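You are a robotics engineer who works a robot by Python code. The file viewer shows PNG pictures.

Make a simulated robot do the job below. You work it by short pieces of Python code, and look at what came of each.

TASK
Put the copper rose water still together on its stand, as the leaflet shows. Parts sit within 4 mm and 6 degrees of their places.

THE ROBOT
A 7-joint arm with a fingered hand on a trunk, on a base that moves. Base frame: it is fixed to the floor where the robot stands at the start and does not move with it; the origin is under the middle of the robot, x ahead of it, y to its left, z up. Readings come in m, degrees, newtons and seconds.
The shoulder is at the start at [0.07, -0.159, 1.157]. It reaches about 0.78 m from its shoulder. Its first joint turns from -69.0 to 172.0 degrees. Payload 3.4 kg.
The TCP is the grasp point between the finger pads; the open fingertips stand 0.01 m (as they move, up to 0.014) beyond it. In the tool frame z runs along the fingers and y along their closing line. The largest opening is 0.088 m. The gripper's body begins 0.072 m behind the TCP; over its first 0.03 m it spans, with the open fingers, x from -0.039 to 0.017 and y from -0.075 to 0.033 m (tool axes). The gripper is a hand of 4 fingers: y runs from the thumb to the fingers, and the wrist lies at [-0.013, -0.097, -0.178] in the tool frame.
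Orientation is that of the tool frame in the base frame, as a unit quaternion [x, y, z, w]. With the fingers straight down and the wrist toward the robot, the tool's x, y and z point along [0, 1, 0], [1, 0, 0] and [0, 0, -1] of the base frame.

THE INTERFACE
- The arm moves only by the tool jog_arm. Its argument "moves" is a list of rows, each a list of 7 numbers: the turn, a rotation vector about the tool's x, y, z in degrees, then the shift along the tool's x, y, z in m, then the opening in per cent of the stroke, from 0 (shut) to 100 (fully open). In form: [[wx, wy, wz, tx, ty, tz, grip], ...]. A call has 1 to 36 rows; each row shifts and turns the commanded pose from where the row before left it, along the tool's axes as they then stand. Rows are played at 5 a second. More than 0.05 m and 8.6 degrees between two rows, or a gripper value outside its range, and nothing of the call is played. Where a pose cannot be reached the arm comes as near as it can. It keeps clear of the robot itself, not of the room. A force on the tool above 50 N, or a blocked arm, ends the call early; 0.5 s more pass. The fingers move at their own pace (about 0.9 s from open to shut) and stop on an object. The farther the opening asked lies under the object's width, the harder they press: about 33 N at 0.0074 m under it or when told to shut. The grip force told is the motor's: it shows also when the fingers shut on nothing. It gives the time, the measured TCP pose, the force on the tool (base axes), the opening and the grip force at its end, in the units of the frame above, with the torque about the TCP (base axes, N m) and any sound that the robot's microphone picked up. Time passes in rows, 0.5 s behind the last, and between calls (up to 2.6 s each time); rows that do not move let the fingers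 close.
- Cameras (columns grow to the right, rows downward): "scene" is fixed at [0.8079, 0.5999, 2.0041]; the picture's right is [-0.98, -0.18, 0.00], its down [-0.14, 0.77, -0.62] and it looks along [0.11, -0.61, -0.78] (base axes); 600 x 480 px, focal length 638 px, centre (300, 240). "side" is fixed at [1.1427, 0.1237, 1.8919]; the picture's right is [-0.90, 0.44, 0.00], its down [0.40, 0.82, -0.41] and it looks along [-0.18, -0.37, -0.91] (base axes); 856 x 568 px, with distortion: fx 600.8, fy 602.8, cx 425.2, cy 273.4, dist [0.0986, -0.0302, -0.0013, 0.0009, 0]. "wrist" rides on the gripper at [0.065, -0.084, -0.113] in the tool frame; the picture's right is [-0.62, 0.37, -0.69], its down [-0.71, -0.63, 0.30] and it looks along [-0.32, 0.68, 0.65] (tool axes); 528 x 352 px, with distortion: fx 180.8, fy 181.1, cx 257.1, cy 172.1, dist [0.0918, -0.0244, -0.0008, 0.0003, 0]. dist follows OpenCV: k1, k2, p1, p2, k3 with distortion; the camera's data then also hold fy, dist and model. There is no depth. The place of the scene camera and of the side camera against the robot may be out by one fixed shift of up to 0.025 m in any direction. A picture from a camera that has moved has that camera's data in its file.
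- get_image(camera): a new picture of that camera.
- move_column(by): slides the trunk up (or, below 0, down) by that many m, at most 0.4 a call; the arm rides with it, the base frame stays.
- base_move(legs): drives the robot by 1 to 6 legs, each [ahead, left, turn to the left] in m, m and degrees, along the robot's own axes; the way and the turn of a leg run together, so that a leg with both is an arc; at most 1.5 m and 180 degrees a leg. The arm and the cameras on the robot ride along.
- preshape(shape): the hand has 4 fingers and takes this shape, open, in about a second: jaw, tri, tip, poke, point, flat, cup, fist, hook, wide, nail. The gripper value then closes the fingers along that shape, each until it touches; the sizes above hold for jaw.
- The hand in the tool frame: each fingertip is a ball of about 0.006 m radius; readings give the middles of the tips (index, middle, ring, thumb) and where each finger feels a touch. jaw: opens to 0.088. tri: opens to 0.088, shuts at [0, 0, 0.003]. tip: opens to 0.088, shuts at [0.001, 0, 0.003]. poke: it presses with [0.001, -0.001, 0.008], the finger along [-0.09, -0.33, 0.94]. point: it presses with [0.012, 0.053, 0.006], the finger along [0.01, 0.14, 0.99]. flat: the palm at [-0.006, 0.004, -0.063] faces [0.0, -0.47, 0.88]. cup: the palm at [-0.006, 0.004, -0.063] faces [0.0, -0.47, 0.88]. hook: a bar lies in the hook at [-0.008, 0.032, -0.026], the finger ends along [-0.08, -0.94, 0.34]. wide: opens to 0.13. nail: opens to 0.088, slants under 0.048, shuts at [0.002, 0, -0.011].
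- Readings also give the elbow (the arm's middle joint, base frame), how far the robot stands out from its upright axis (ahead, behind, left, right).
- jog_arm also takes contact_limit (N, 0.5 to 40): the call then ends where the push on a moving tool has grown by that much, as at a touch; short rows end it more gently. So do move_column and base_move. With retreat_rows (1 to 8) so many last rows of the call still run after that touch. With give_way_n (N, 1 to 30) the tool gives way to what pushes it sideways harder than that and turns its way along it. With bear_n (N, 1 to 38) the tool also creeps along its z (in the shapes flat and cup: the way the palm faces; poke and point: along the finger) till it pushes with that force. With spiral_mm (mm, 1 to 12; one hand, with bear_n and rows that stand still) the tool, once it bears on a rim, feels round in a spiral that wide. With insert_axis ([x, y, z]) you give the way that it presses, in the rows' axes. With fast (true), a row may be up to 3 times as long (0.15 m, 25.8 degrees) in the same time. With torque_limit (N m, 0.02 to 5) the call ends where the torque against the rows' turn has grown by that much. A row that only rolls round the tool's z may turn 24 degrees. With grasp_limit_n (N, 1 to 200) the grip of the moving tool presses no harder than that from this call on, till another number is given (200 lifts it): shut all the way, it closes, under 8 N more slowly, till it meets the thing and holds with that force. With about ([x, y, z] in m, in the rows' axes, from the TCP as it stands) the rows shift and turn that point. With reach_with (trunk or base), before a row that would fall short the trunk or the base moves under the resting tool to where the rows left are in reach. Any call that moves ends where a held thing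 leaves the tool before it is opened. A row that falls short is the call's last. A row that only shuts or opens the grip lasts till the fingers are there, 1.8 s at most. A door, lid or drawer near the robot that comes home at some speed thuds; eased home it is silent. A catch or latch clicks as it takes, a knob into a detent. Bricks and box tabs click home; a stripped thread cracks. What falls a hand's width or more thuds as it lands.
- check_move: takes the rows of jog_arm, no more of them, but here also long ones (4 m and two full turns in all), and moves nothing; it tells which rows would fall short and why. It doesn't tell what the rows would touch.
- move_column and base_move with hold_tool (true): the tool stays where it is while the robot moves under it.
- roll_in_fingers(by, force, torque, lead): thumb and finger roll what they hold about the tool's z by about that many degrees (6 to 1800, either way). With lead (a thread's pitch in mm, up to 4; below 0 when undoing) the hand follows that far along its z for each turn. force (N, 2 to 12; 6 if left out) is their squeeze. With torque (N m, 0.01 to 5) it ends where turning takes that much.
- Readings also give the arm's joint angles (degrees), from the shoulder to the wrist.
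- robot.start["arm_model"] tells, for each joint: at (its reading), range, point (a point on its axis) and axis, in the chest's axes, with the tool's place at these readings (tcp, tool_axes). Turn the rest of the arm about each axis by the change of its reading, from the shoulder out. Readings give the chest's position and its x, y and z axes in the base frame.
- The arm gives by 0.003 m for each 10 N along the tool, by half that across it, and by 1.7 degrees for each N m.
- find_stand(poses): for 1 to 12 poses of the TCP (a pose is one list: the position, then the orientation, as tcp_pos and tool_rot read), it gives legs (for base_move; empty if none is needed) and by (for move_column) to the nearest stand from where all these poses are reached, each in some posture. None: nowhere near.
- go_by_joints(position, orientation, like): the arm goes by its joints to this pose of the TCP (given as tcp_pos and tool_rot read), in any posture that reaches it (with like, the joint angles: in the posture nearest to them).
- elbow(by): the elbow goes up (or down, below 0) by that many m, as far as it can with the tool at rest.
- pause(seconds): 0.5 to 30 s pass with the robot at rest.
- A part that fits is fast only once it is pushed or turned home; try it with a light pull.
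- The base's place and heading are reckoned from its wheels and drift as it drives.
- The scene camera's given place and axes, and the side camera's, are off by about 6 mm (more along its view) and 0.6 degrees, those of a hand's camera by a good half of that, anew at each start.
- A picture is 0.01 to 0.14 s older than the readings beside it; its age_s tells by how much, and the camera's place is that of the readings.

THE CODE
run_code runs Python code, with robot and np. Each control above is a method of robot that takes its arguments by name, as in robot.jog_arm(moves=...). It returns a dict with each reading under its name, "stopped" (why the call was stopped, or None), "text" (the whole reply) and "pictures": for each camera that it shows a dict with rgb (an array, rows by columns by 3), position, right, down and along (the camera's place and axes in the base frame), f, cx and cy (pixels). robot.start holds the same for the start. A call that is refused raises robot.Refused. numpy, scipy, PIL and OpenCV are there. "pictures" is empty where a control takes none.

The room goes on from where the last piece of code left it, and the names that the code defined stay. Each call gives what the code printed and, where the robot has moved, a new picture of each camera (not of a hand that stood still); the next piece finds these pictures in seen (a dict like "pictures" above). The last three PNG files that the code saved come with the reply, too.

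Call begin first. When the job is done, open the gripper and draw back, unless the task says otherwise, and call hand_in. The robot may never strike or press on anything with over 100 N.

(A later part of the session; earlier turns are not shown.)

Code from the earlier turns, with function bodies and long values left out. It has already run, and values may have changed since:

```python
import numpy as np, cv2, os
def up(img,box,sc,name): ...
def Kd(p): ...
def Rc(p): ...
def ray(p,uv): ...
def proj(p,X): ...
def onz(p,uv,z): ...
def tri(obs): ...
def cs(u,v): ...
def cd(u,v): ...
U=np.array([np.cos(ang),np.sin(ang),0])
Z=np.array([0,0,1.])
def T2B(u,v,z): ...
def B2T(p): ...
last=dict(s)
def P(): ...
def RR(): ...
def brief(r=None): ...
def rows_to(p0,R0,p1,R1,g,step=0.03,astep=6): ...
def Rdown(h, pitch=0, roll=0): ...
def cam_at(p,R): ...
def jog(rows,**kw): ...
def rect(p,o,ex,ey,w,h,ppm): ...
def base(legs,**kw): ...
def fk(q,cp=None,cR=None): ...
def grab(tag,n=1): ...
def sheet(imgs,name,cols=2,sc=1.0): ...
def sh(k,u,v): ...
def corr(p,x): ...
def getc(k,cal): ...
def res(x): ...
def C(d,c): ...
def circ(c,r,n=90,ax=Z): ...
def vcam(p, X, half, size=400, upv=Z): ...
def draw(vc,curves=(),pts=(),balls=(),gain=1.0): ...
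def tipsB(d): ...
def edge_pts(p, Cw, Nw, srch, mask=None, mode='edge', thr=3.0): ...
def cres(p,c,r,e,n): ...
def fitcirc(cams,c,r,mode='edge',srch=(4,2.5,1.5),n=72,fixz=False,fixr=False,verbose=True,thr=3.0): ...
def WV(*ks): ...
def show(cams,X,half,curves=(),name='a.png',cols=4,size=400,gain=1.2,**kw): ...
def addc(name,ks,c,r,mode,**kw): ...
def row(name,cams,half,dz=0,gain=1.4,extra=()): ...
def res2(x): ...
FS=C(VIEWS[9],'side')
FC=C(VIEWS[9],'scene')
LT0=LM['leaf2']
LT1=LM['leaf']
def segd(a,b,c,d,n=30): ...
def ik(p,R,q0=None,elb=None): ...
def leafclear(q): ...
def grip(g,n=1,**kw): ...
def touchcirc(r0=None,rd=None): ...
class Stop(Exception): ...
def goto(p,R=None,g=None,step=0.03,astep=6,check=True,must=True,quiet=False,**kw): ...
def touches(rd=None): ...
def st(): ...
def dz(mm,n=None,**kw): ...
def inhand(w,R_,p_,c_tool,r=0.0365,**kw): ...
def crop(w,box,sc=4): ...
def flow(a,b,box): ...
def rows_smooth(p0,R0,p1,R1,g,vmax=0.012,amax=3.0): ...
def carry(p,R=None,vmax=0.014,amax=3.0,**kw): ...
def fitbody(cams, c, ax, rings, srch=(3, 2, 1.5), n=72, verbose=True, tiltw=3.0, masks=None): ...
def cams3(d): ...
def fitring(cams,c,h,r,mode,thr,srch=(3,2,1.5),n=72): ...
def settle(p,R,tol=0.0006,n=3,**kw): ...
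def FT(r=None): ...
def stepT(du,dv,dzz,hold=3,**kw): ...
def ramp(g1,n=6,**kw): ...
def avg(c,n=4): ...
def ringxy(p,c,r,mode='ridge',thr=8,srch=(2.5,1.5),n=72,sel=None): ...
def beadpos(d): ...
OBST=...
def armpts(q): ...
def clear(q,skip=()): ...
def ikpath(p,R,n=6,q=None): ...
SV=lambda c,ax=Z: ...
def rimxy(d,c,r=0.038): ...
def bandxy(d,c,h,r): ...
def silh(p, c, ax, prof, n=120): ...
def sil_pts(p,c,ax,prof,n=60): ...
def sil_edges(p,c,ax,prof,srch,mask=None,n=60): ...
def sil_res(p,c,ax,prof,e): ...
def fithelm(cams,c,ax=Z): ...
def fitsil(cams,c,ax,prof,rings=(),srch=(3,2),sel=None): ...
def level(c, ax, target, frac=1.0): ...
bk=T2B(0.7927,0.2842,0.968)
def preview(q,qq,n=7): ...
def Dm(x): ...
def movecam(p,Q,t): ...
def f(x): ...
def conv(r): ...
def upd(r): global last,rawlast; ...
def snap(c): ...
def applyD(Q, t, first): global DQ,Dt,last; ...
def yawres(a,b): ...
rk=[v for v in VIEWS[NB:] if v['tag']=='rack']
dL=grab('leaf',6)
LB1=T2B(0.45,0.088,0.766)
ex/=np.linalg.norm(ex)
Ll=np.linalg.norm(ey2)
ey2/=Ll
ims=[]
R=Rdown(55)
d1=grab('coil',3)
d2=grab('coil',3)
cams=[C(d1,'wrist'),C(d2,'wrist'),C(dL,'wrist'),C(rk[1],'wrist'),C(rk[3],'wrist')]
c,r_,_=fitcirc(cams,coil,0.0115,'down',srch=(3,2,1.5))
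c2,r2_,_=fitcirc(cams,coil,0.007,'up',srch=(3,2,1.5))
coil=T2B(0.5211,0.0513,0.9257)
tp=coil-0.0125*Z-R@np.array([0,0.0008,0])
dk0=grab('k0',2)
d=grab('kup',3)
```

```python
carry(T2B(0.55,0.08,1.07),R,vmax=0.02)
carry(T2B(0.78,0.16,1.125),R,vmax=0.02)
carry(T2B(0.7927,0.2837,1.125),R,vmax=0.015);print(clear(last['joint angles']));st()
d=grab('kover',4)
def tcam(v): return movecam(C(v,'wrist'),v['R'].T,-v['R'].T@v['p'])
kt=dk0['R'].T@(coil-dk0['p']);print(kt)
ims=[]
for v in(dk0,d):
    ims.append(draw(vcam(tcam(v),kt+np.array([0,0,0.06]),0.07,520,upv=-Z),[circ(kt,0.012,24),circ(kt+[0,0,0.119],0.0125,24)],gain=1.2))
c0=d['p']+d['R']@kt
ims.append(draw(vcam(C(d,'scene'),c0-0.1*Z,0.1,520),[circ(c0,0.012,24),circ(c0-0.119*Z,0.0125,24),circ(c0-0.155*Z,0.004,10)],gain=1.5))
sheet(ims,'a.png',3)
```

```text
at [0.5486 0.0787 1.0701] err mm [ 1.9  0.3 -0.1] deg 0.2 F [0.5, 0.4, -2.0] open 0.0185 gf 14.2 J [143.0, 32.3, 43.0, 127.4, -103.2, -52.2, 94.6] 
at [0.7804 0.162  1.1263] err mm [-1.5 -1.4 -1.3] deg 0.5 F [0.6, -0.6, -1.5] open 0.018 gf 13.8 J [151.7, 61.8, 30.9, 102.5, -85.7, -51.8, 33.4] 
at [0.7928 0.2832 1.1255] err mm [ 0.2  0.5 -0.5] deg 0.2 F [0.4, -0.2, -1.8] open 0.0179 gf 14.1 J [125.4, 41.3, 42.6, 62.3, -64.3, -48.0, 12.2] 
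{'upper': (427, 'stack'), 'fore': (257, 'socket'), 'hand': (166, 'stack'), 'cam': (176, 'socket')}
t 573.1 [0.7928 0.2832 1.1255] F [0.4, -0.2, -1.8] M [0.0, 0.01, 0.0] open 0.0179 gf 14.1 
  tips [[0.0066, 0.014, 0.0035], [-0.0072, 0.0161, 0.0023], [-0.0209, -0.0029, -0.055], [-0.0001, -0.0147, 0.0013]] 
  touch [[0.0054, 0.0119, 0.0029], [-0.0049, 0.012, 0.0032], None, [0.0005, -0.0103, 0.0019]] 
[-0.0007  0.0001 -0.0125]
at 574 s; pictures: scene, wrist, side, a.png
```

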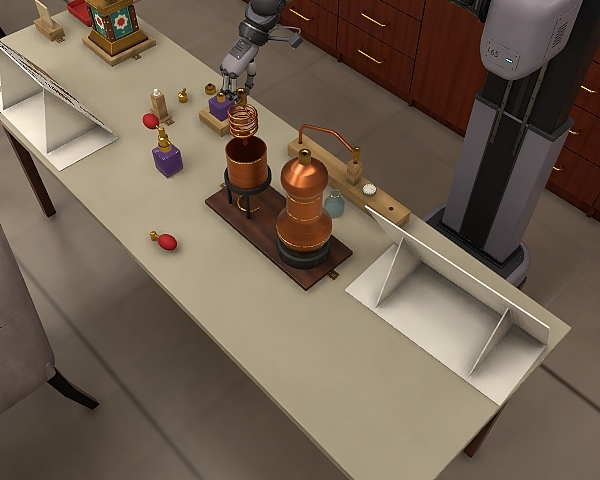

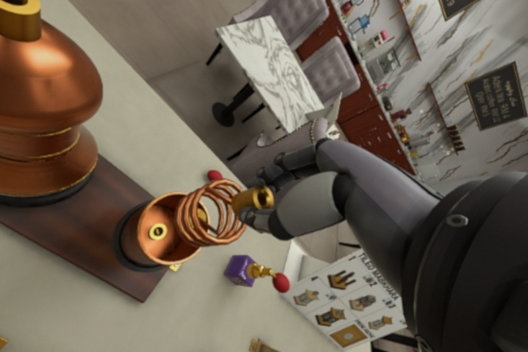

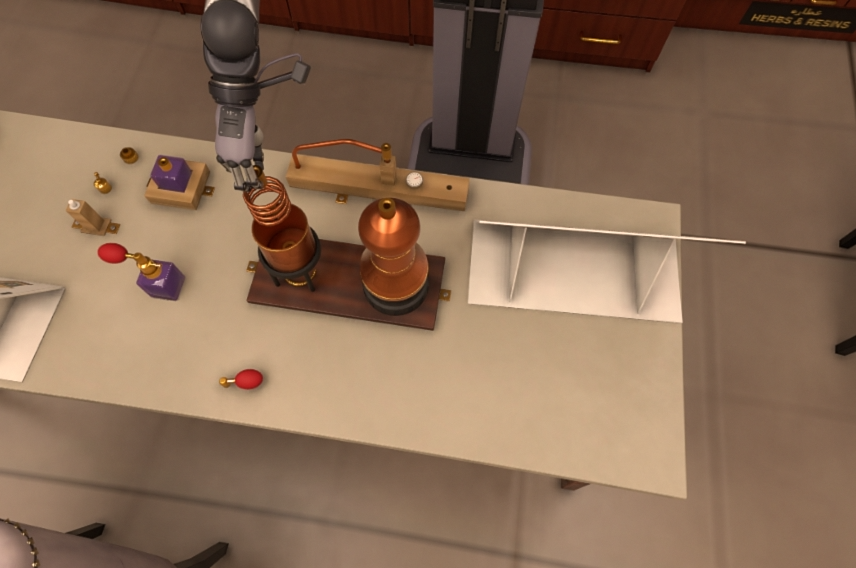

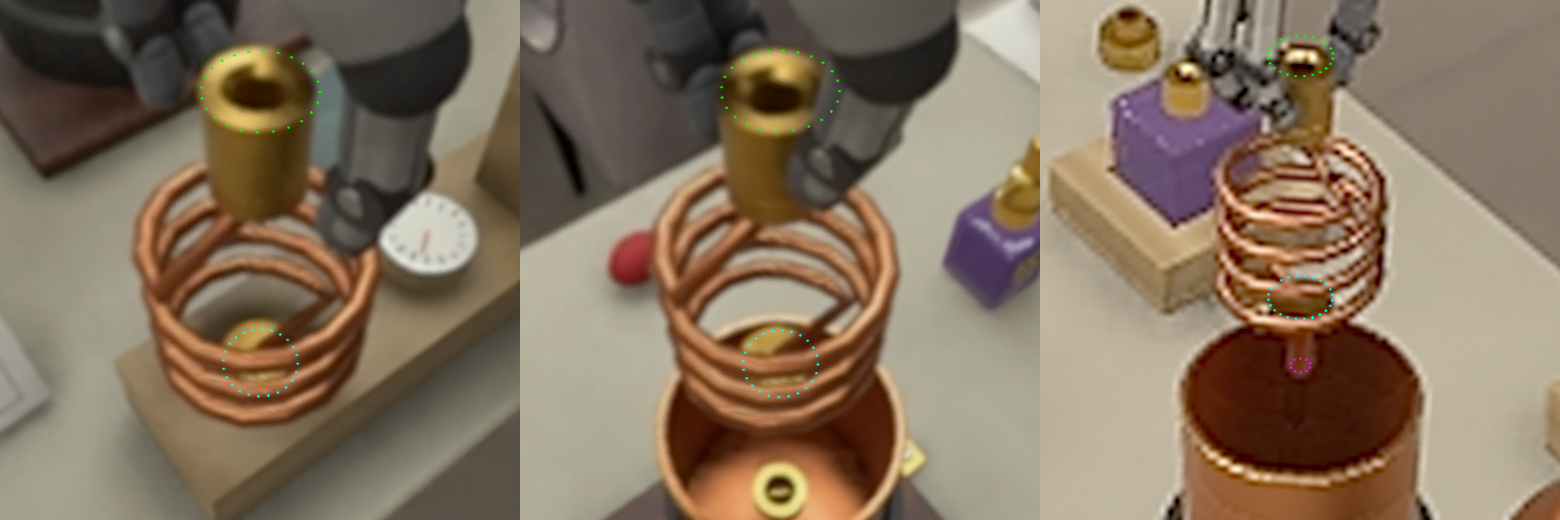

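```python
bo,_,_=fitcirc([C(d,'wrist')],np.r_[bk[:2],0.887],0.007,'up',srch=(3,2,1.5),fixz=True)
bo2=0.5*(bo+T2B(0.7925,0.2844,0.887));tipt=np.array([0.0002,-0.0005,0.1425])
tp=bo2+0.006*Z-R@tipt
goto(tp+0.01*Z,R,step=0.006,contact_limit=3);settle(tp,R,n=4)
r=goto(tp-0.02*Z,R,step=0.001,contact_limit=2,must=False);st()
```

```text
T [0.7934 0.2829 0.887 ] r 0.0067 med|res| 0.10 [72]
at [0.792  0.2838 1.0452] err mm [ 1.1 -0.4  0.3] deg 0.4 stop None F [-0.1, -0.3, -1.3] 
settled [0.7936 0.2839 1.0358] err [-0.3  0.5 -0.3] deg 0.2
at [0.7949 0.2837 1.0144] err mm [-1.2  1.4  1.1] deg 0.6 stop None F [-0.2, -0.7, -0.9] 
t 584.9 [0.7949 0.2837 1.0144] F [-0.2, -0.7, -0.9] M [0.0, 0.01, 0.02] open 0.0179 gf 13.6 
  tips [[0.0075, 0.0138, 0.0026], [-0.0072, 0.0157, 0.0025], [-0.0209, -0.0029, -0.055], [-0.0005, -0.0139, 0.0022]] 
  touch [[0.0061, 0.0123, 0.0028], [-0.0059, 0.0121, 0.0024], None, [-0.0007, -0.01, 0.0018]]
at 585 s; pictures: scene, wrist, side
```

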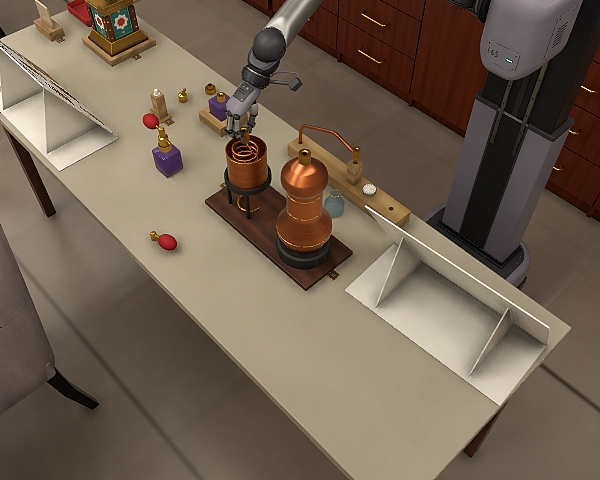

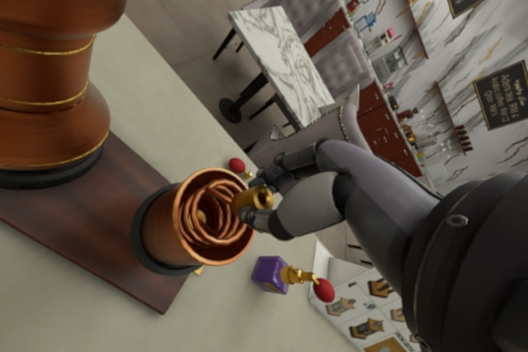

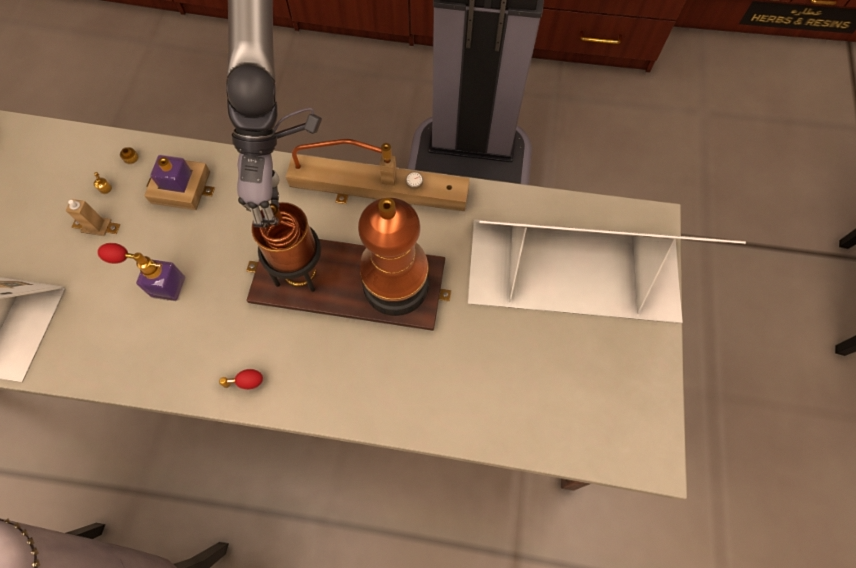

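```python
r=goto(T2B(0.7943,0.2843,0.988),R,step=0.001,contact_limit=2.5,must=False);st()
for i in range(5):
    stepT(0,0,-1)
    if FT()[0][2]>1.5: break
```

```text
at [0.7938 0.2851 0.9955] err mm [-0.  -0.9 -7.5] deg 0.4 stop stopped in row 22: the force on the tool changed by as much as was asked; the commanded pose now lies on the row's line, as far along as the tool got F [0.7, 0.1, -0.6] 
t 589.9 [0.7938 0.2851 0.9955] F [0.7, 0.1, -0.6] M [-0.01, 0.03, 0.01] open 0.018 gf 14.4 
  tips [[0.0075, 0.0138, 0.0026], [-0.0072, 0.0157, 0.0025], [-0.0209, -0.0029, -0.055], [-0.0005, -0.0139, 0.0022]] 
  touch [[0.0059, 0.012, 0.003], [-0.0063, 0.0129, 0.0029], None, [-0.0001, -0.0106, 0.0011]] stopped in row 22: the force on the tool changed by as much as was asked; the commanded pose now lies on the row's line, as far along as the tool got
[0.7942 0.2836 0.9961] [ 0.3 -0.3  1.1] [ 0.03 -0.01 -0.01] 
[0.7945 0.2835 0.9959] [-0.2  0.2  2.5] [ 0.03 -0.01  0.02]
at 592 s; pictures: scene, wrist, side
```

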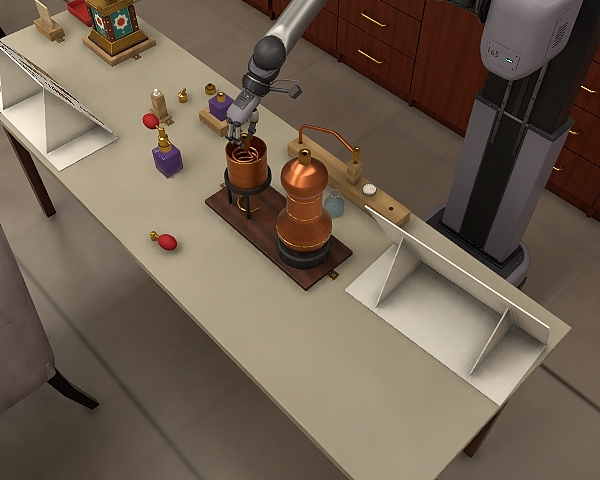

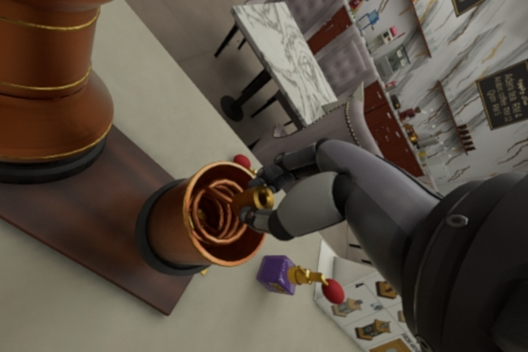

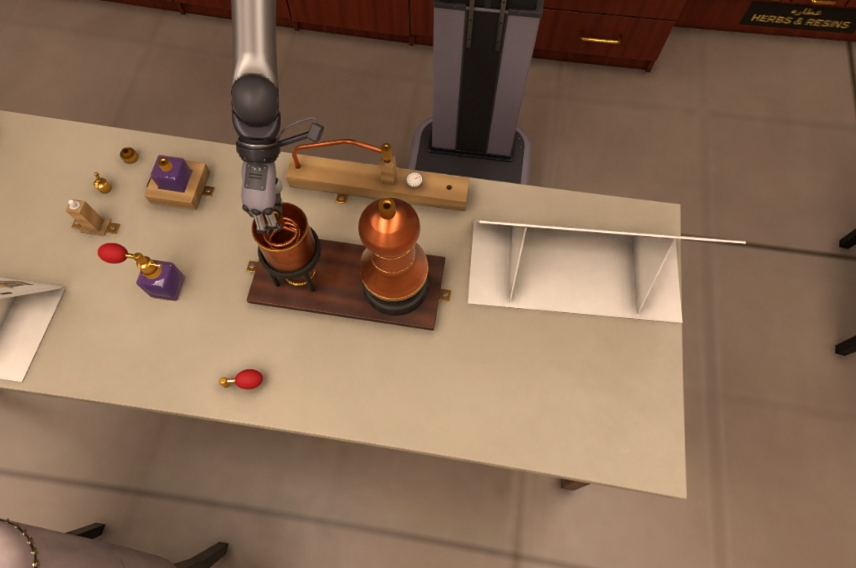

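```python
ramp(48,4);grip(48,3);dz(35,12)
goto(T2B(0.82,0.30,1.08),Rdown(55));d1=grab('coil on',3)
goto(T2B(0.78,0.28,1.06),Rdown(55));d2=grab('coil on',3)
goto(T2B(0.80,0.12,1.06),Rdown(55));d3=grab('coil on',3)
cams=[C(d1,'wrist'),C(d2,'wrist'),C(d3,'wrist'),C(d3,'side'),C(d3,'scene')]
ks,r_,_=fitcirc(cams[:3],T2B(0.794,0.284,1.0085),0.007,'up',srch=(3,2,1.5),fixz=True)
for p in cams[:2]: fitcirc([p],ks,0.007,'up',srch=(2,1.5),fixz=True);fitcirc([p],bk,0.045,'up',srch=(2,1.5),fixz=True)
show(cams,ks-0.03*Z,0.06,[circ(ks,0.007,24),circ(ks,0.0118,24),circ(bk,0.0456,50)],cols=3,size=420,gain=1.3)
```

```text
t 593.9 [0.7931 0.2847 0.9936] F [-0.08, -0.28, 0.86] M [0.01, 0.0, 0.0] open 0.0424 gf 0.0 
  tips [[0.0068, 0.0276, 0.0025], [-0.0076, 0.0269, 0.0032], [-0.0199, -0.0054, -0.0465], [0.0013, -0.0278, 0.0016]] 
  touch None 
grip 48 open 0.0424 gf 0.1 tips [[0.0068, 0.0276, 0.0025], [-0.0076, 0.0269, 0.0032], [-0.0199, -0.0054, -0.0465], [0.0013, -0.0278, 0.0016]] F [-0.7, 0.2, 0.1] None {}
at [0.8198 0.2993 1.0793] err mm [0.5 0.5 0.7] deg 0.4 stop None F [-0.3, 0.0, 1.9] 
at [0.7797 0.281  1.0591] err mm [-0.3 -1.   0.9] deg 0.6 stop None F [-0.1, 0.0, 0.3] 
at [0.7998 0.1204 1.0611] err mm [-0.  -0.5 -1.1] deg 0.3 stop None F [0.2, -0.2, 0.6] 
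T [0.7948 0.284  1.0085] r 0.0070 med|res| 0.20 [63, 50, 53]
T [0.7949 0.284  1.0085] r 0.0071 med|res| 0.11 [64]
T [0.7942 0.283  0.968 ] r 0.0449 med|res| 0.13 [69]
T [0.7944 0.2841 1.0085] r 0.0068 med|res| 0.07 [50]
T [0.794  0.2838 0.968 ] r 0.0446 med|res| 0.10 [47]
at 603 s; pictures: scene, wrist, side, a.png
```

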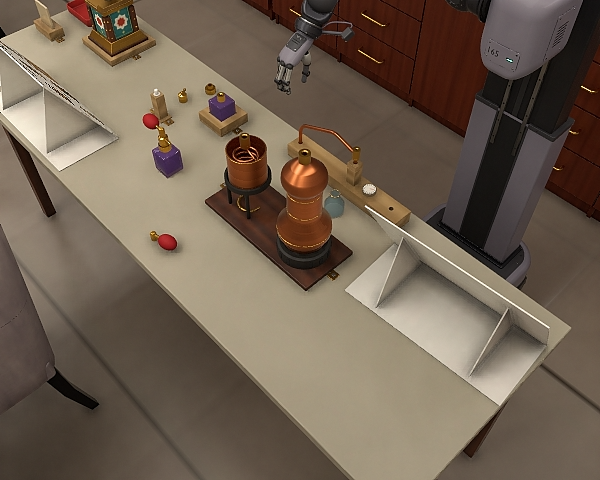

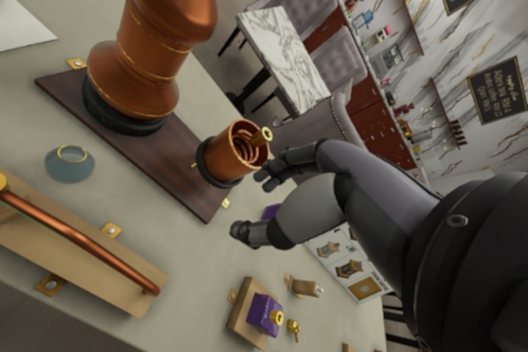

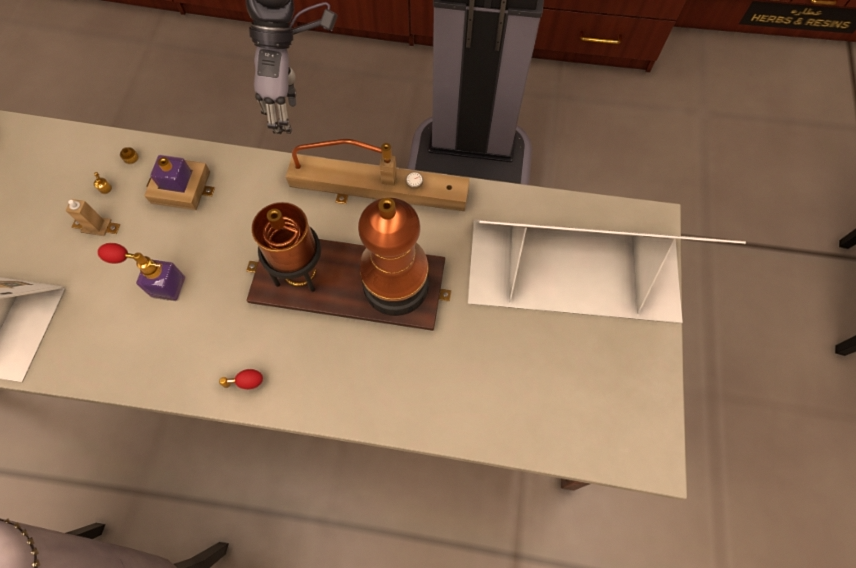

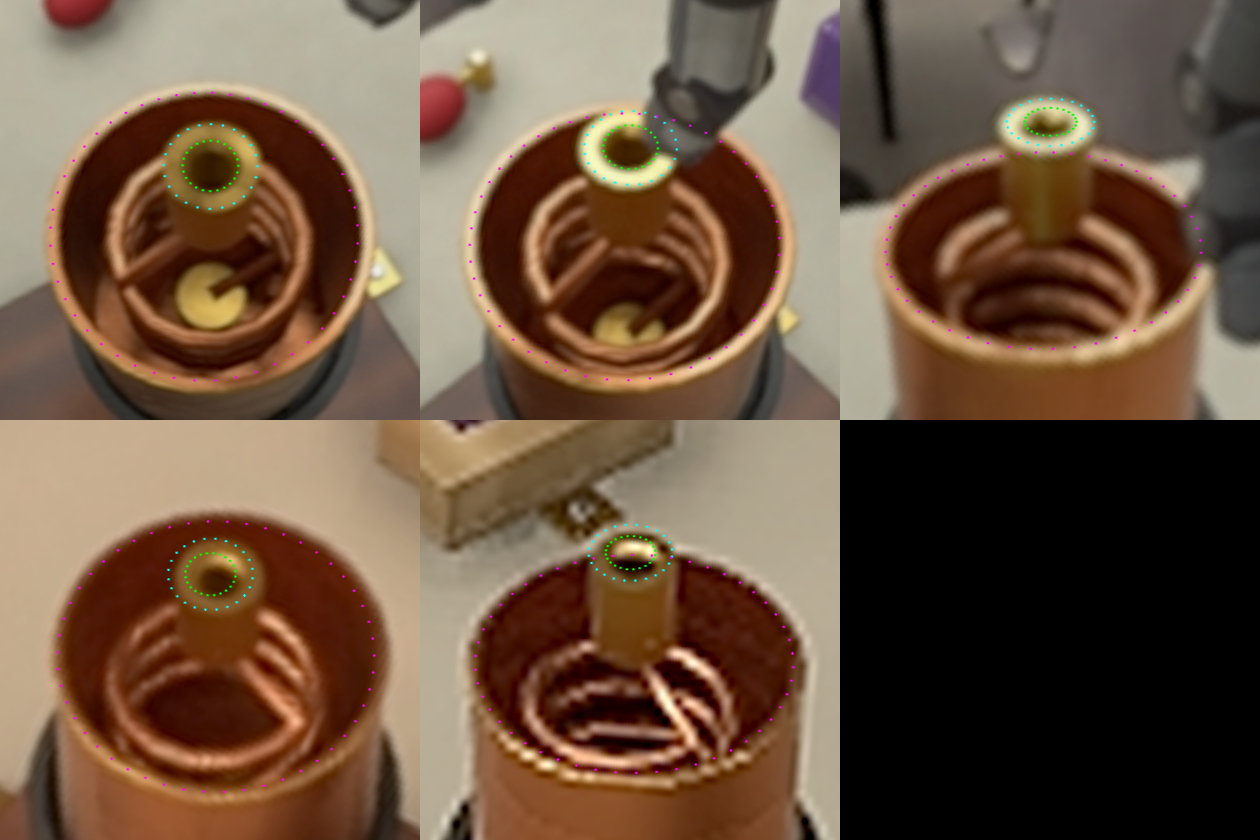

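```python
ks=T2B(0.7947,0.284,1.0085);hs=T2B(0.5953,0.2844,1.095)
OBST['coil']=[ks[:2],0.013,1.01]
goto(T2B(0.84,0.04,0.98),Rdown(55));e1=grab('neck',3);print(last['joint angles'])
goto(T2B(0.80,0.0,0.95),Rdown(55,10));e2=grab('neck',3);print(last['joint angles'])
def planeview(p,v0,u0,u1,z0,z1,ppm=2600,grid=0.02,gain=1.3):
    im=rect(p,T2B(u0,v0,z1),U,-Z,u1-u0,z1-z0,ppm);im=np.clip(255*(im/255.)**(1/gain),0,255).astype(np.uint8).copy()
    for u in np.arange(np.ceil(u0/grid)*grid,u1,grid):
        for z in np.arange(np.ceil(z0/grid)*grid,z1,grid):
            cv2.circle(im,(int(round((u-u0)*ppm)),int(round((z1-z)*ppm))),1,(0,255,0),-1)
    return im
sheet([planeview(p,0.0535,0.60,0.90,0.78,0.96) for p in(C(e1,'wrist'),C(e2,'wrist'),C(rk[3],'wrist'),FC)],'a.png',2)
```

```text
at [0.8407 0.0394 0.9794] err mm [-0.3  0.9  0.6] deg 0.4 stop None F [0.9, 0.0, -0.4] 
[144.3, 113.8, 37.7, 124.7, -119.0, -65.8, 21.4]
at [ 0.8011 -0.0001  0.9505] err mm [-0.9  0.7 -0.5] deg 0.3 stop None F [-0.4, -0.2, 0.5] 
[134.4, 131.9, 37.6, 139.0, -136.1, -56.4, 21.8]
at 608 s; pictures: scene, wrist, side, a.png
```

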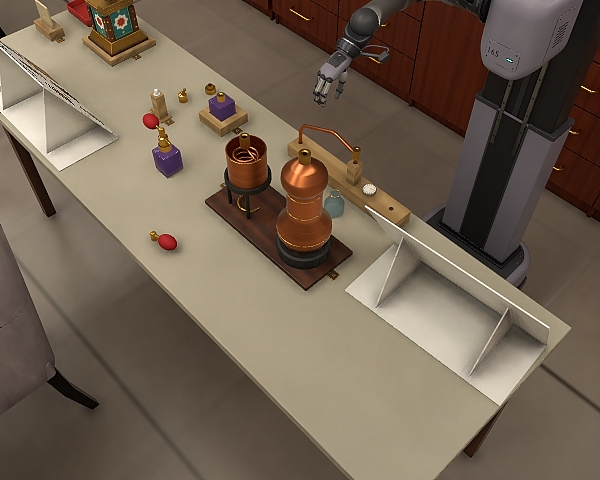

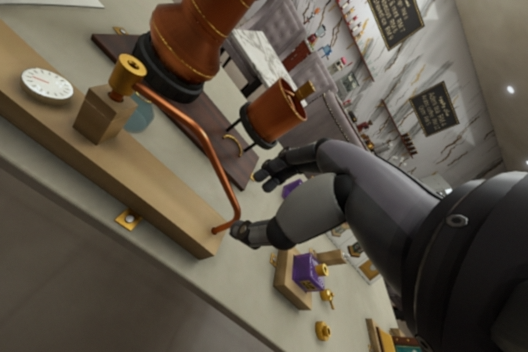

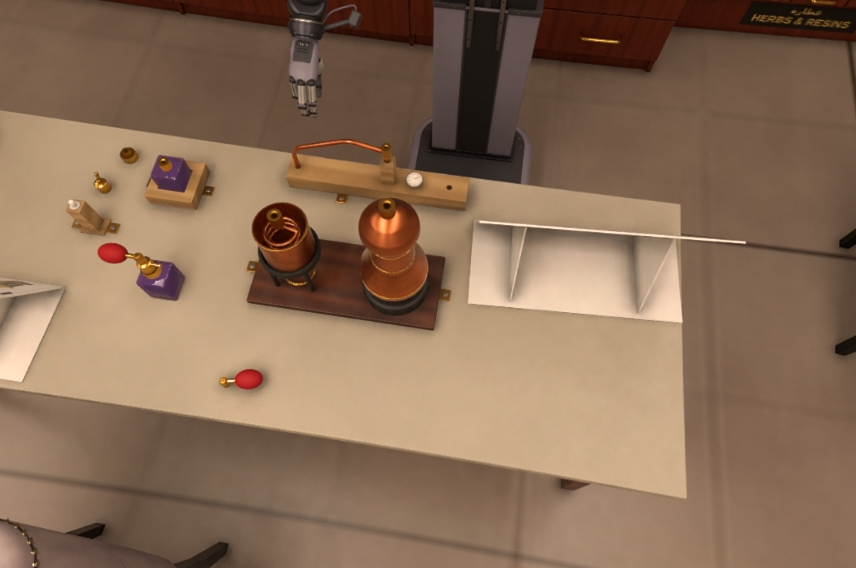

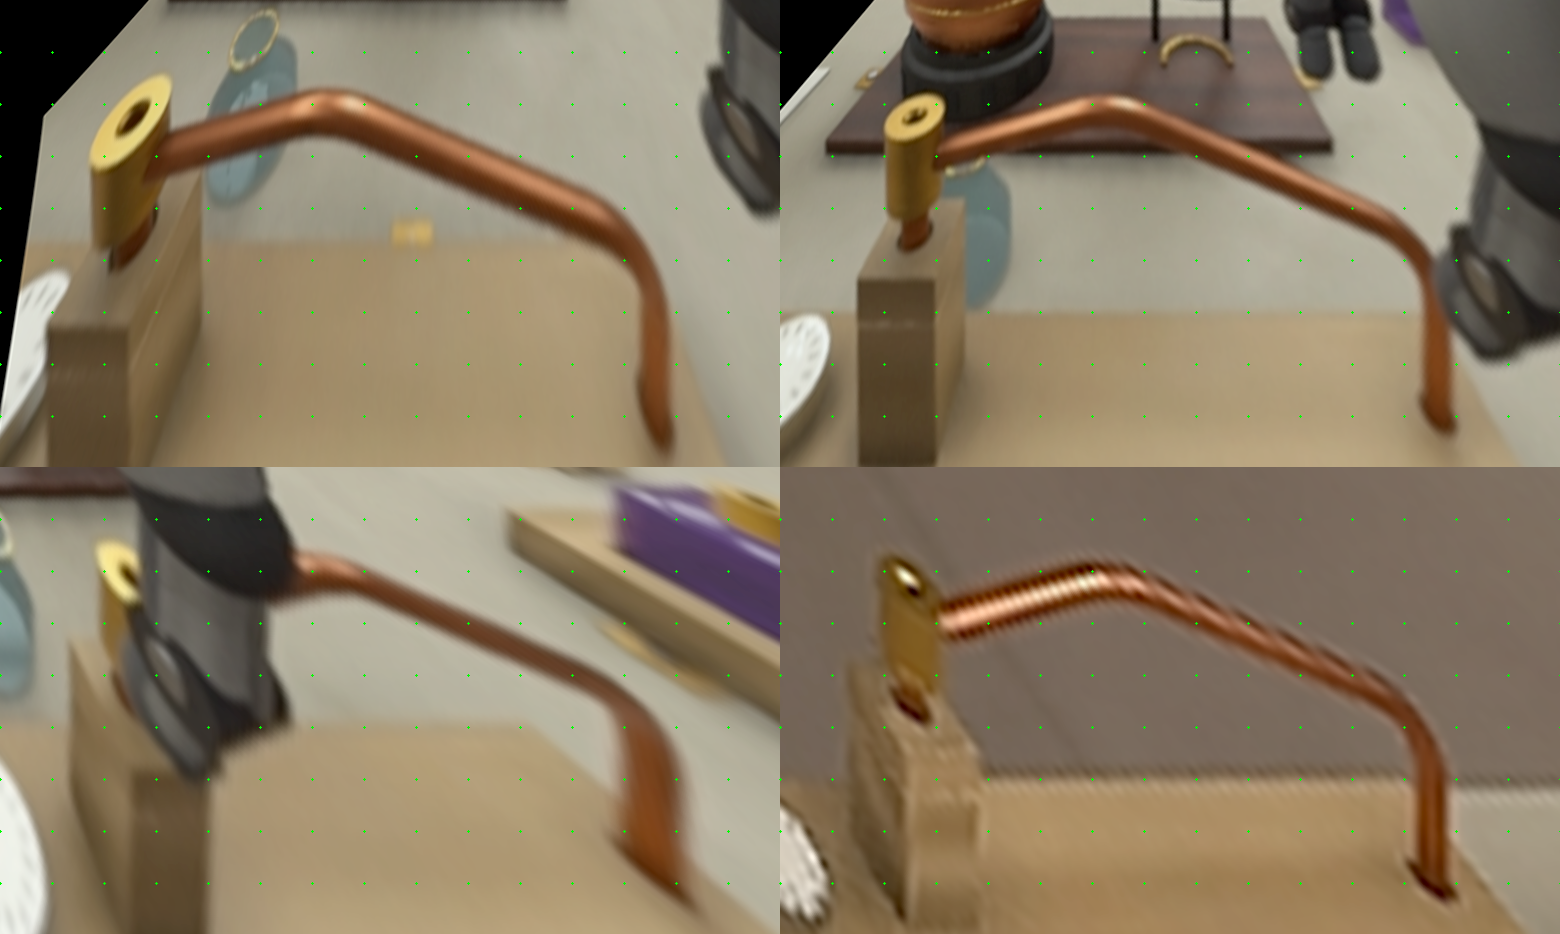

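```python
R=Rdown(54.9);grip(42,2)
goto(T2B(0.76,0.03,0.99),R)
goto(T2B(0.727,0.0535,0.95),R,contact_limit=4);settle(T2B(0.727,0.0535,0.95),R);e3=grab('neck',3);print(last['joint angles'])
tee,r_,_=fitcirc([C(v,'wrist') for v in(e1,e2,e3,rk[0],rk[1])],T2B(0.651,0.0535,0.915),0.0112,'down',srch=(3,2,1.5))
for v in(e1,e2,e3): fitcirc([C(v,'wrist')],tee,r_,'down',srch=(2,1.5),fixz=True)
NK=np.array([(0.010,-0.016),(0.03,-0.0105),(0.05,-0.005),(0.066,-0.0003),(0.076,0.0012),(0.086,-0.0008),(0.11,-0.0105),(0.14,-0.023),(0.17,-0.0355),(0.184,-0.042),(0.195,-0.054),(0.2,-0.07),(0.2,-0.09),(0.2,-0.113)])
def neckpts(o,Q=np.eye(3),M=None):
    M=NK if M is None else M;t=np.r_[0,np.cumsum(np.linalg.norm(np.diff(M,axis=0),axis=1))];tt=np.arange(0,t[-1],0.006)
    return o+(np.interp(tt,t,M[:,0])[:,None]*U+np.interp(tt,t,M[:,1])[:,None]*Z)@Q.T
ims=[draw(vcam(p,tee+0.1*U-0.04*Z,0.135,520),[neckpts(tee),circ(tee,0.0112,20),circ(tee-0.03*Z,0.0112,20)],gain=1.2) for p in (C(e3,'wrist'),C(e2,'wrist'),C(e1,'wrist'),C(rk[0],'wrist'),C(e2,'side'),C(e2,'scene'))]
sheet(ims,'a.png',3)
```

```text
grip 42 open 0.0374 gf 0.0 tips [[0.0068, 0.0234, 0.0032], [-0.0081, 0.0236, 0.0027], [-0.0199, -0.0054, -0.0465], [0.0002, -0.0235, 0.0018]] F [-0.8, 0.2, -0.4] None {}
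at [0.7607 0.0314 0.9908] err mm [-1.3 -0.7 -0.8] deg 0.2 stop None F [0.0, 0.7, -0.9] 
at [0.7257 0.0536 0.9488] err mm [ 1.  -0.8  1.2] deg 0.3 stop None F [-0.7, -0.8, 0.7] 
settled [0.726  0.0533 0.9515] err [ 0.9 -0.3 -1.5] deg 0.4
[142.1, 77.0, 17.7, 132.5, -134.4, -49.3, 71.2]
T [0.6514 0.0533 0.9151] r 0.0103 med|res| 0.41 [72, 72, 71, 57, 72]
T [0.6513 0.0534 0.9151] r 0.0102 med|res| 0.20 [72]
T [0.6517 0.054  0.9151] r 0.0105 med|res| 0.19 [72]
T [0.6508 0.0529 0.9151] r 0.0103 med|res| 0.12 [72]
at 615 s; pictures: scene, wrist, side, a.png
```

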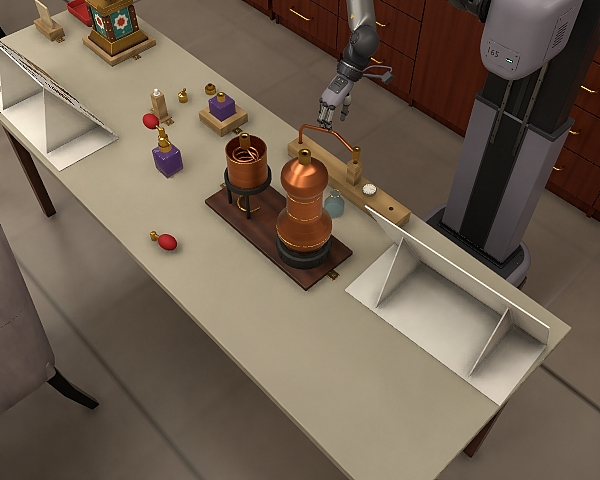

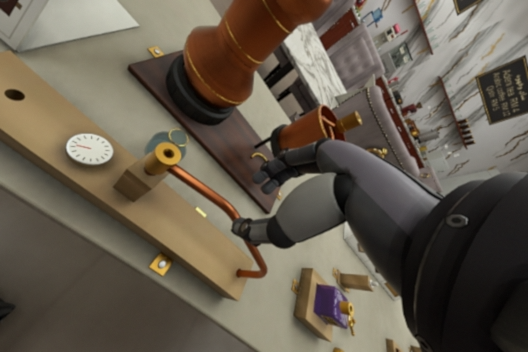

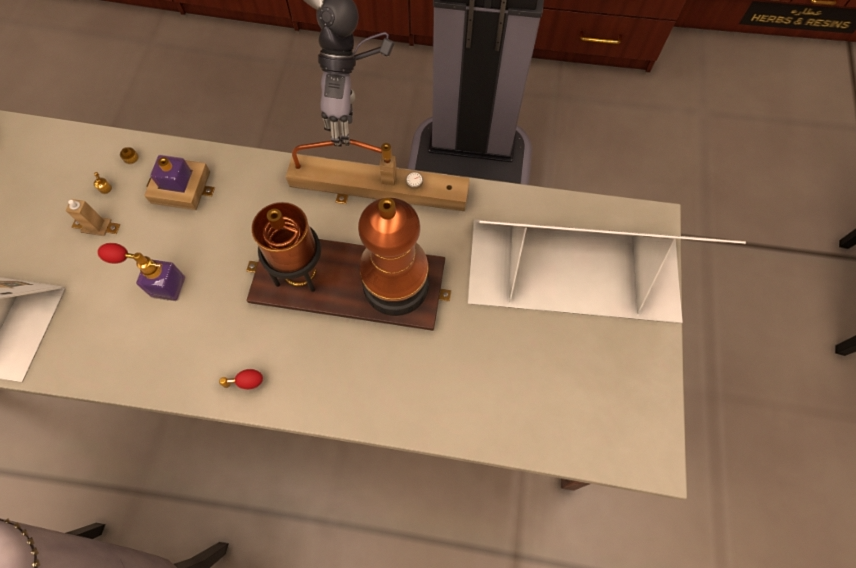

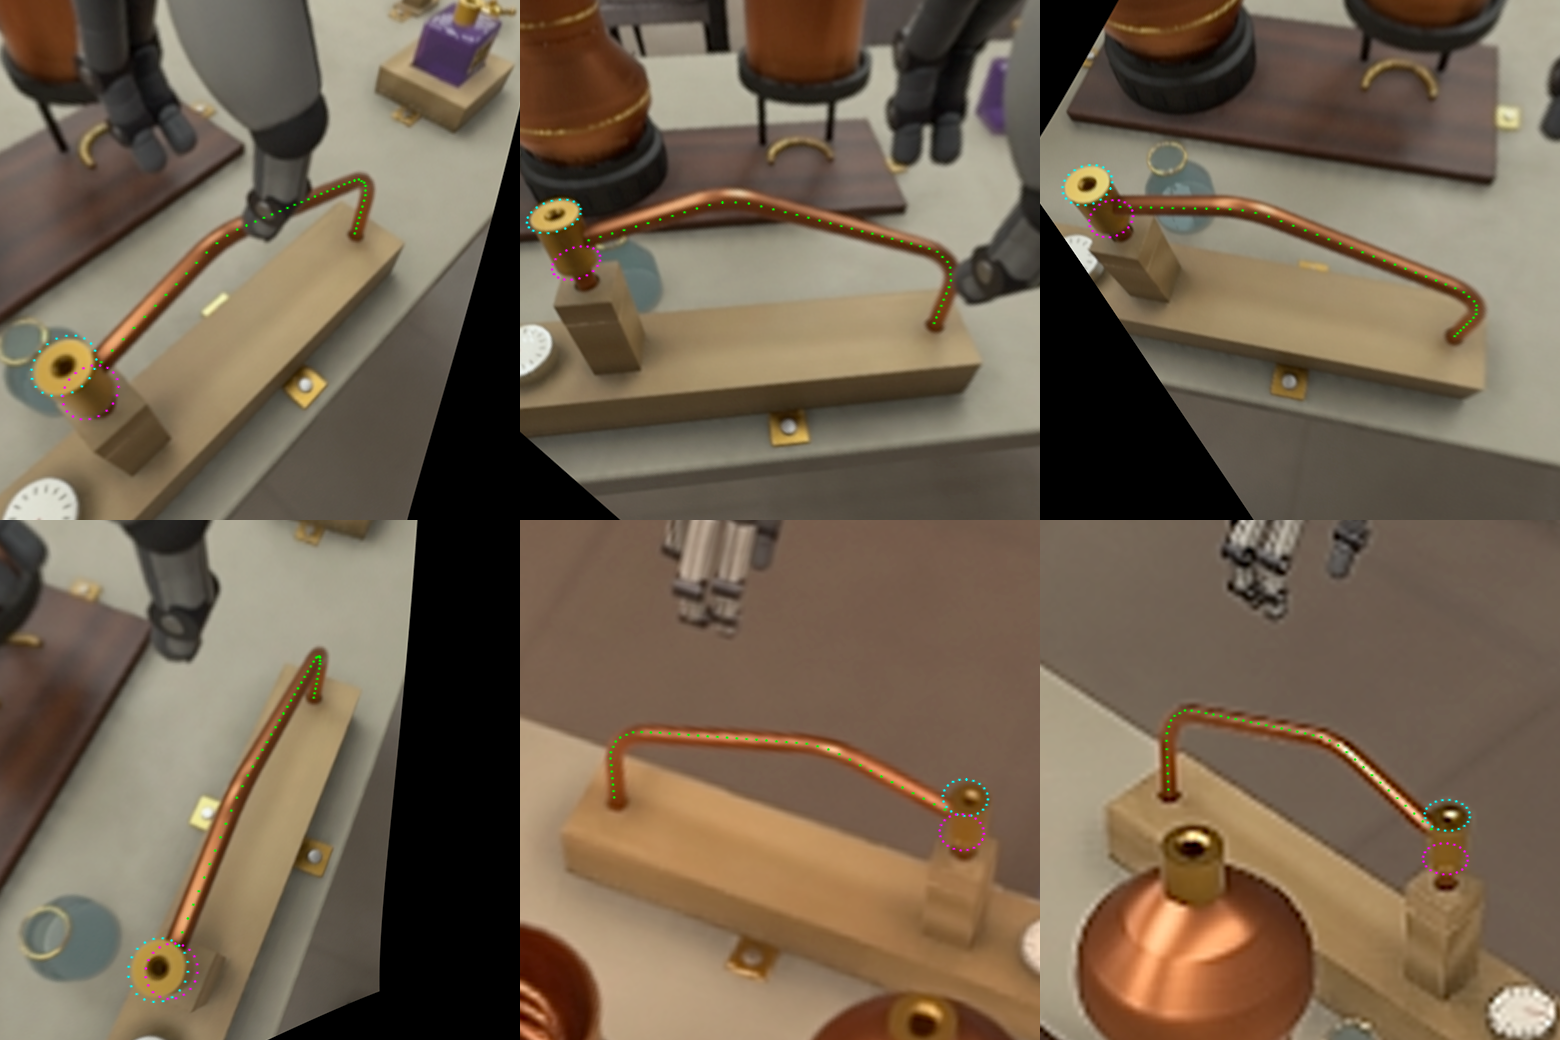

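```python
tp=T2B(0.7275,0.0532,0.9182)
goto(tp,R,step=0.005,contact_limit=3);settle(tp,R)
dn0=grab('n0',2)
grip(20,2,grasp_limit_n=14);grip(0,3);upd(robot.pause(seconds=1));st()
dn1=grab('n1',2)
for i in range(3): stepT(0,0,3,2)
st();dn2=grab('n2',2)
sheet([crop(x['wrist'],(130,120,330,310),2.6) for x in(dn0,dn1,dn2)],'a.png',3)
```

```text
at [0.7284 0.0526 0.9173] err mm [-0.4  1.   0.9] deg 0.3 stop None F [-0.6, 0.8, 0.7] 
settled [0.7275 0.0529 0.919 ] err [ 0.2  0.2 -0.8] deg 0.4
grip 20 open 0.0167 gf 0.0 tips [[0.0071, 0.0134, 0.0032], [-0.0068, 0.0138, 0.0034], [-0.0208, -0.0054, -0.047], [0.0001, -0.0121, 0.002]] F [-0.4, -0.1, -0.4] None {}
grip 0 open 0.0057 gf 13.6 tips [[0.0087, 0.0075, 0.0027], [-0.0075, 0.0084, 0.0035], [-0.0216, -0.0062, -0.0521], [0.0004, -0.0084, 0.0029]] F [-0.4, -0.7, 0.3] None {'touch': [[0.0083, 0.0053, 0.0039], [-0.008, 0.0055, 0.0048], None, [-0.0007, -0.0058, 0.0027]]}
t 624.1 [0.7276 0.053  0.9192] F [0.3, -0.11, 0.83] M [-0.01, -0.03, 0.01] open 0.0055 gf 14.5 
  tips [[0.0087, 0.0075, 0.0027], [-0.0075, 0.0084, 0.0035], [-0.0213, -0.0045, -0.0548], [0.0004, -0.0084, 0.0029]] 
  touch [[0.0074, 0.0052, 0.0045], [-0.0079, 0.0046, 0.0045], None, [0.0001, -0.0052, 0.003]] 
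[0.7272 0.0547 0.9239] [0.9 0.2 4. ] [-0.04  0.04 -0.02] 
[0.7277 0.0535 0.9248] [-0.3 -0.4  1.5] [ 0.02 -0.03 -0.04] 
[0.7292 0.0521 0.9279] [-0.2 -0.4  0.8] [-0.02 -0.   -0.03] stopped in row 3: the held thing left the tool; the commanded pose is now the measured one
t 627.8 [0.7292 0.0521 0.9279] F [-0.44, -0.21, 0.76] M [-0.02, 0.01, -0.03] open 0.0 gf 5.4 
  tips [[0.0077, 0.0041, 0.0033], [-0.0072, 0.0043, 0.0038], [-0.0209, -0.0069, -0.047], [0.0, -0.0048, 0.0032]] 
  touch None stopped in row 3: the held thing left the tool; the commanded pose is now the measured one
at 628 s; pictures: scene, wrist, side, a.png
```

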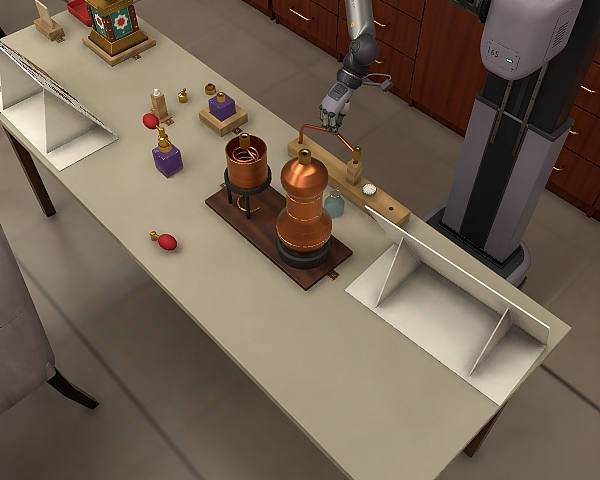

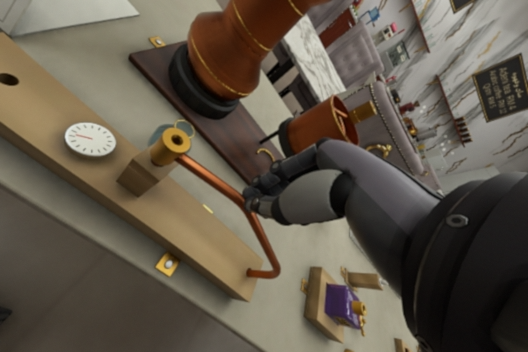

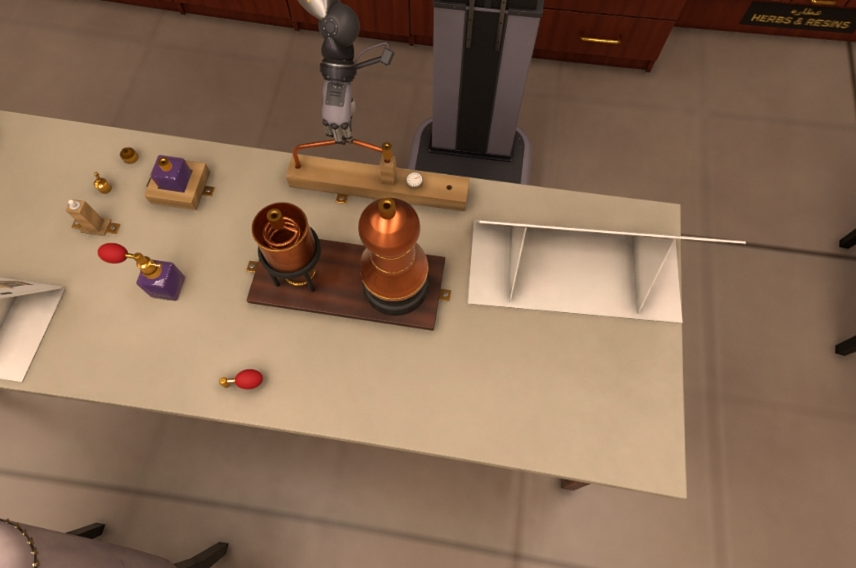

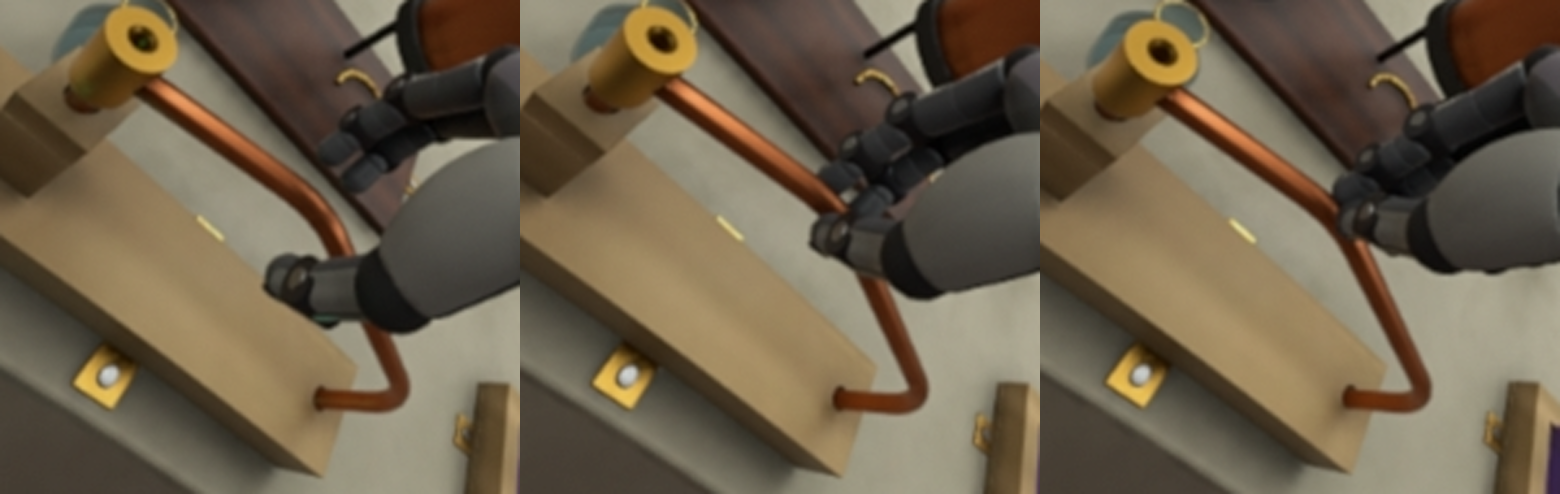

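```python
grip(40,3)
tp=T2B(0.7275,0.0532,0.9135)
goto(tp,R,step=0.003,contact_limit=3);settle(tp,R)
dn0=grab('n0',2)
grip(20,2,grasp_limit_n=12);grip(0,3);upd(robot.pause(seconds=1));st()
dn1=grab('n1',2)
for i in range(3):
    r=stepT(0,0,2.5,2);print('   ',r['opening'],r['grasp_force'],r.get('touch'))
    if r['stopped']: break
upd(robot.pause(seconds=2));st();dn2=grab('n2',2)
sheet([crop(x['wrist'],(130,110,330,300),2.6) for x in(dn0,dn1,dn2)],'a.png',3)
```

```text
grip 40 open 0.0342 gf 0.1 tips [[0.007, 0.0238, 0.0029], [-0.0064, 0.0236, 0.0032], [-0.0202, -0.0068, -0.0471], [-0.0003, -0.0249, 0.003]] F [0.2, -0.6, 0.2] None {}
at [0.7282 0.0539 0.9149] err mm [-0.9 -0.2 -1.4] deg 0.5 stop None F [-0.4, -0.5, -0.2] 
settled [0.7278 0.0541 0.9141] err [-0.7 -0.6 -0.6] deg 0.2
grip 20 open 0.0176 gf 0.1 tips [[0.0076, 0.0158, 0.0027], [-0.007, 0.0143, 0.0034], [-0.0213, -0.0055, -0.0461], [-0.0002, -0.0144, 0.0025]] F [-0.7, -0.5, -0.3] None {}
grip 0 open 0.0057 gf 11.9 tips [[0.0065, 0.007, 0.0024], [-0.008, 0.0074, 0.0033], [-0.0213, -0.0065, -0.0506], [0.0011, -0.009, 0.0023]] F [0.6, 0.2, 0.0] None {'touch': [[0.0068, 0.0033, 0.0001], [-0.0081, 0.0055, 0.002], None, [-0.0001, -0.0052, 0.0009]]}
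t 637.6 [0.7279 0.0539 0.9137] F [0.49, 0.08, -0.16] M [0.01, -0.01, 0.0] open 0.0059 gf 12.3 
  tips [[0.0065, 0.007, 0.0024], [-0.0067, 0.0077, 0.0027], [-0.0209, -0.0039, -0.055], [0.0011, -0.009, 0.0023]] 
  touch [[0.0073, 0.0034, 0.0003], [-0.0066, 0.0042, 0.0019], None, [-0.0003, -0.0044, 0.0012]] 
[0.7277 0.053  0.9151] [ 0.6  0.1 -0.3] [0.02 0.01 0.05] 
    0.0057 11.7 [[0.0068, 0.0044, 0.001], [-0.0082, 0.0048, 0.0024], None, [0.0004, -0.005, 0.0012]]
[0.7283 0.0534 0.9182] [ 0.2  0.1 -1. ] [ 0.02 -0.03  0.01] 
    0.0057 11.8 [[0.0074, 0.0046, 0.0012], [-0.0085, 0.0039, 0.0018], None, [0.0, -0.0047, 0.0006]]
[0.7282 0.0544 0.9218] [ 0.2 -0.5 -0.8] [ 0.03 -0.02 -0.01] 
    0.0056 12.3 [[0.0068, 0.0042, 0.0011], [-0.008, 0.0046, 0.0023], None, [-0.0003, -0.0052, 0.0013]]
t 642.1 [0.7282 0.0543 0.9219] F [0.3, -0.24, -1.0] M [-0.01, 0.0, 0.01] open 0.0044 gf 12.0 
  tips [[0.0062, 0.0042, 0.002], [-0.0078, 0.0031, 0.001], [-0.0209, -0.0039, -0.055], [-0.0007, -0.0023, 0.0003]] 
  touch None
at 643 s; pictures: scene, wrist, side, a.png
```

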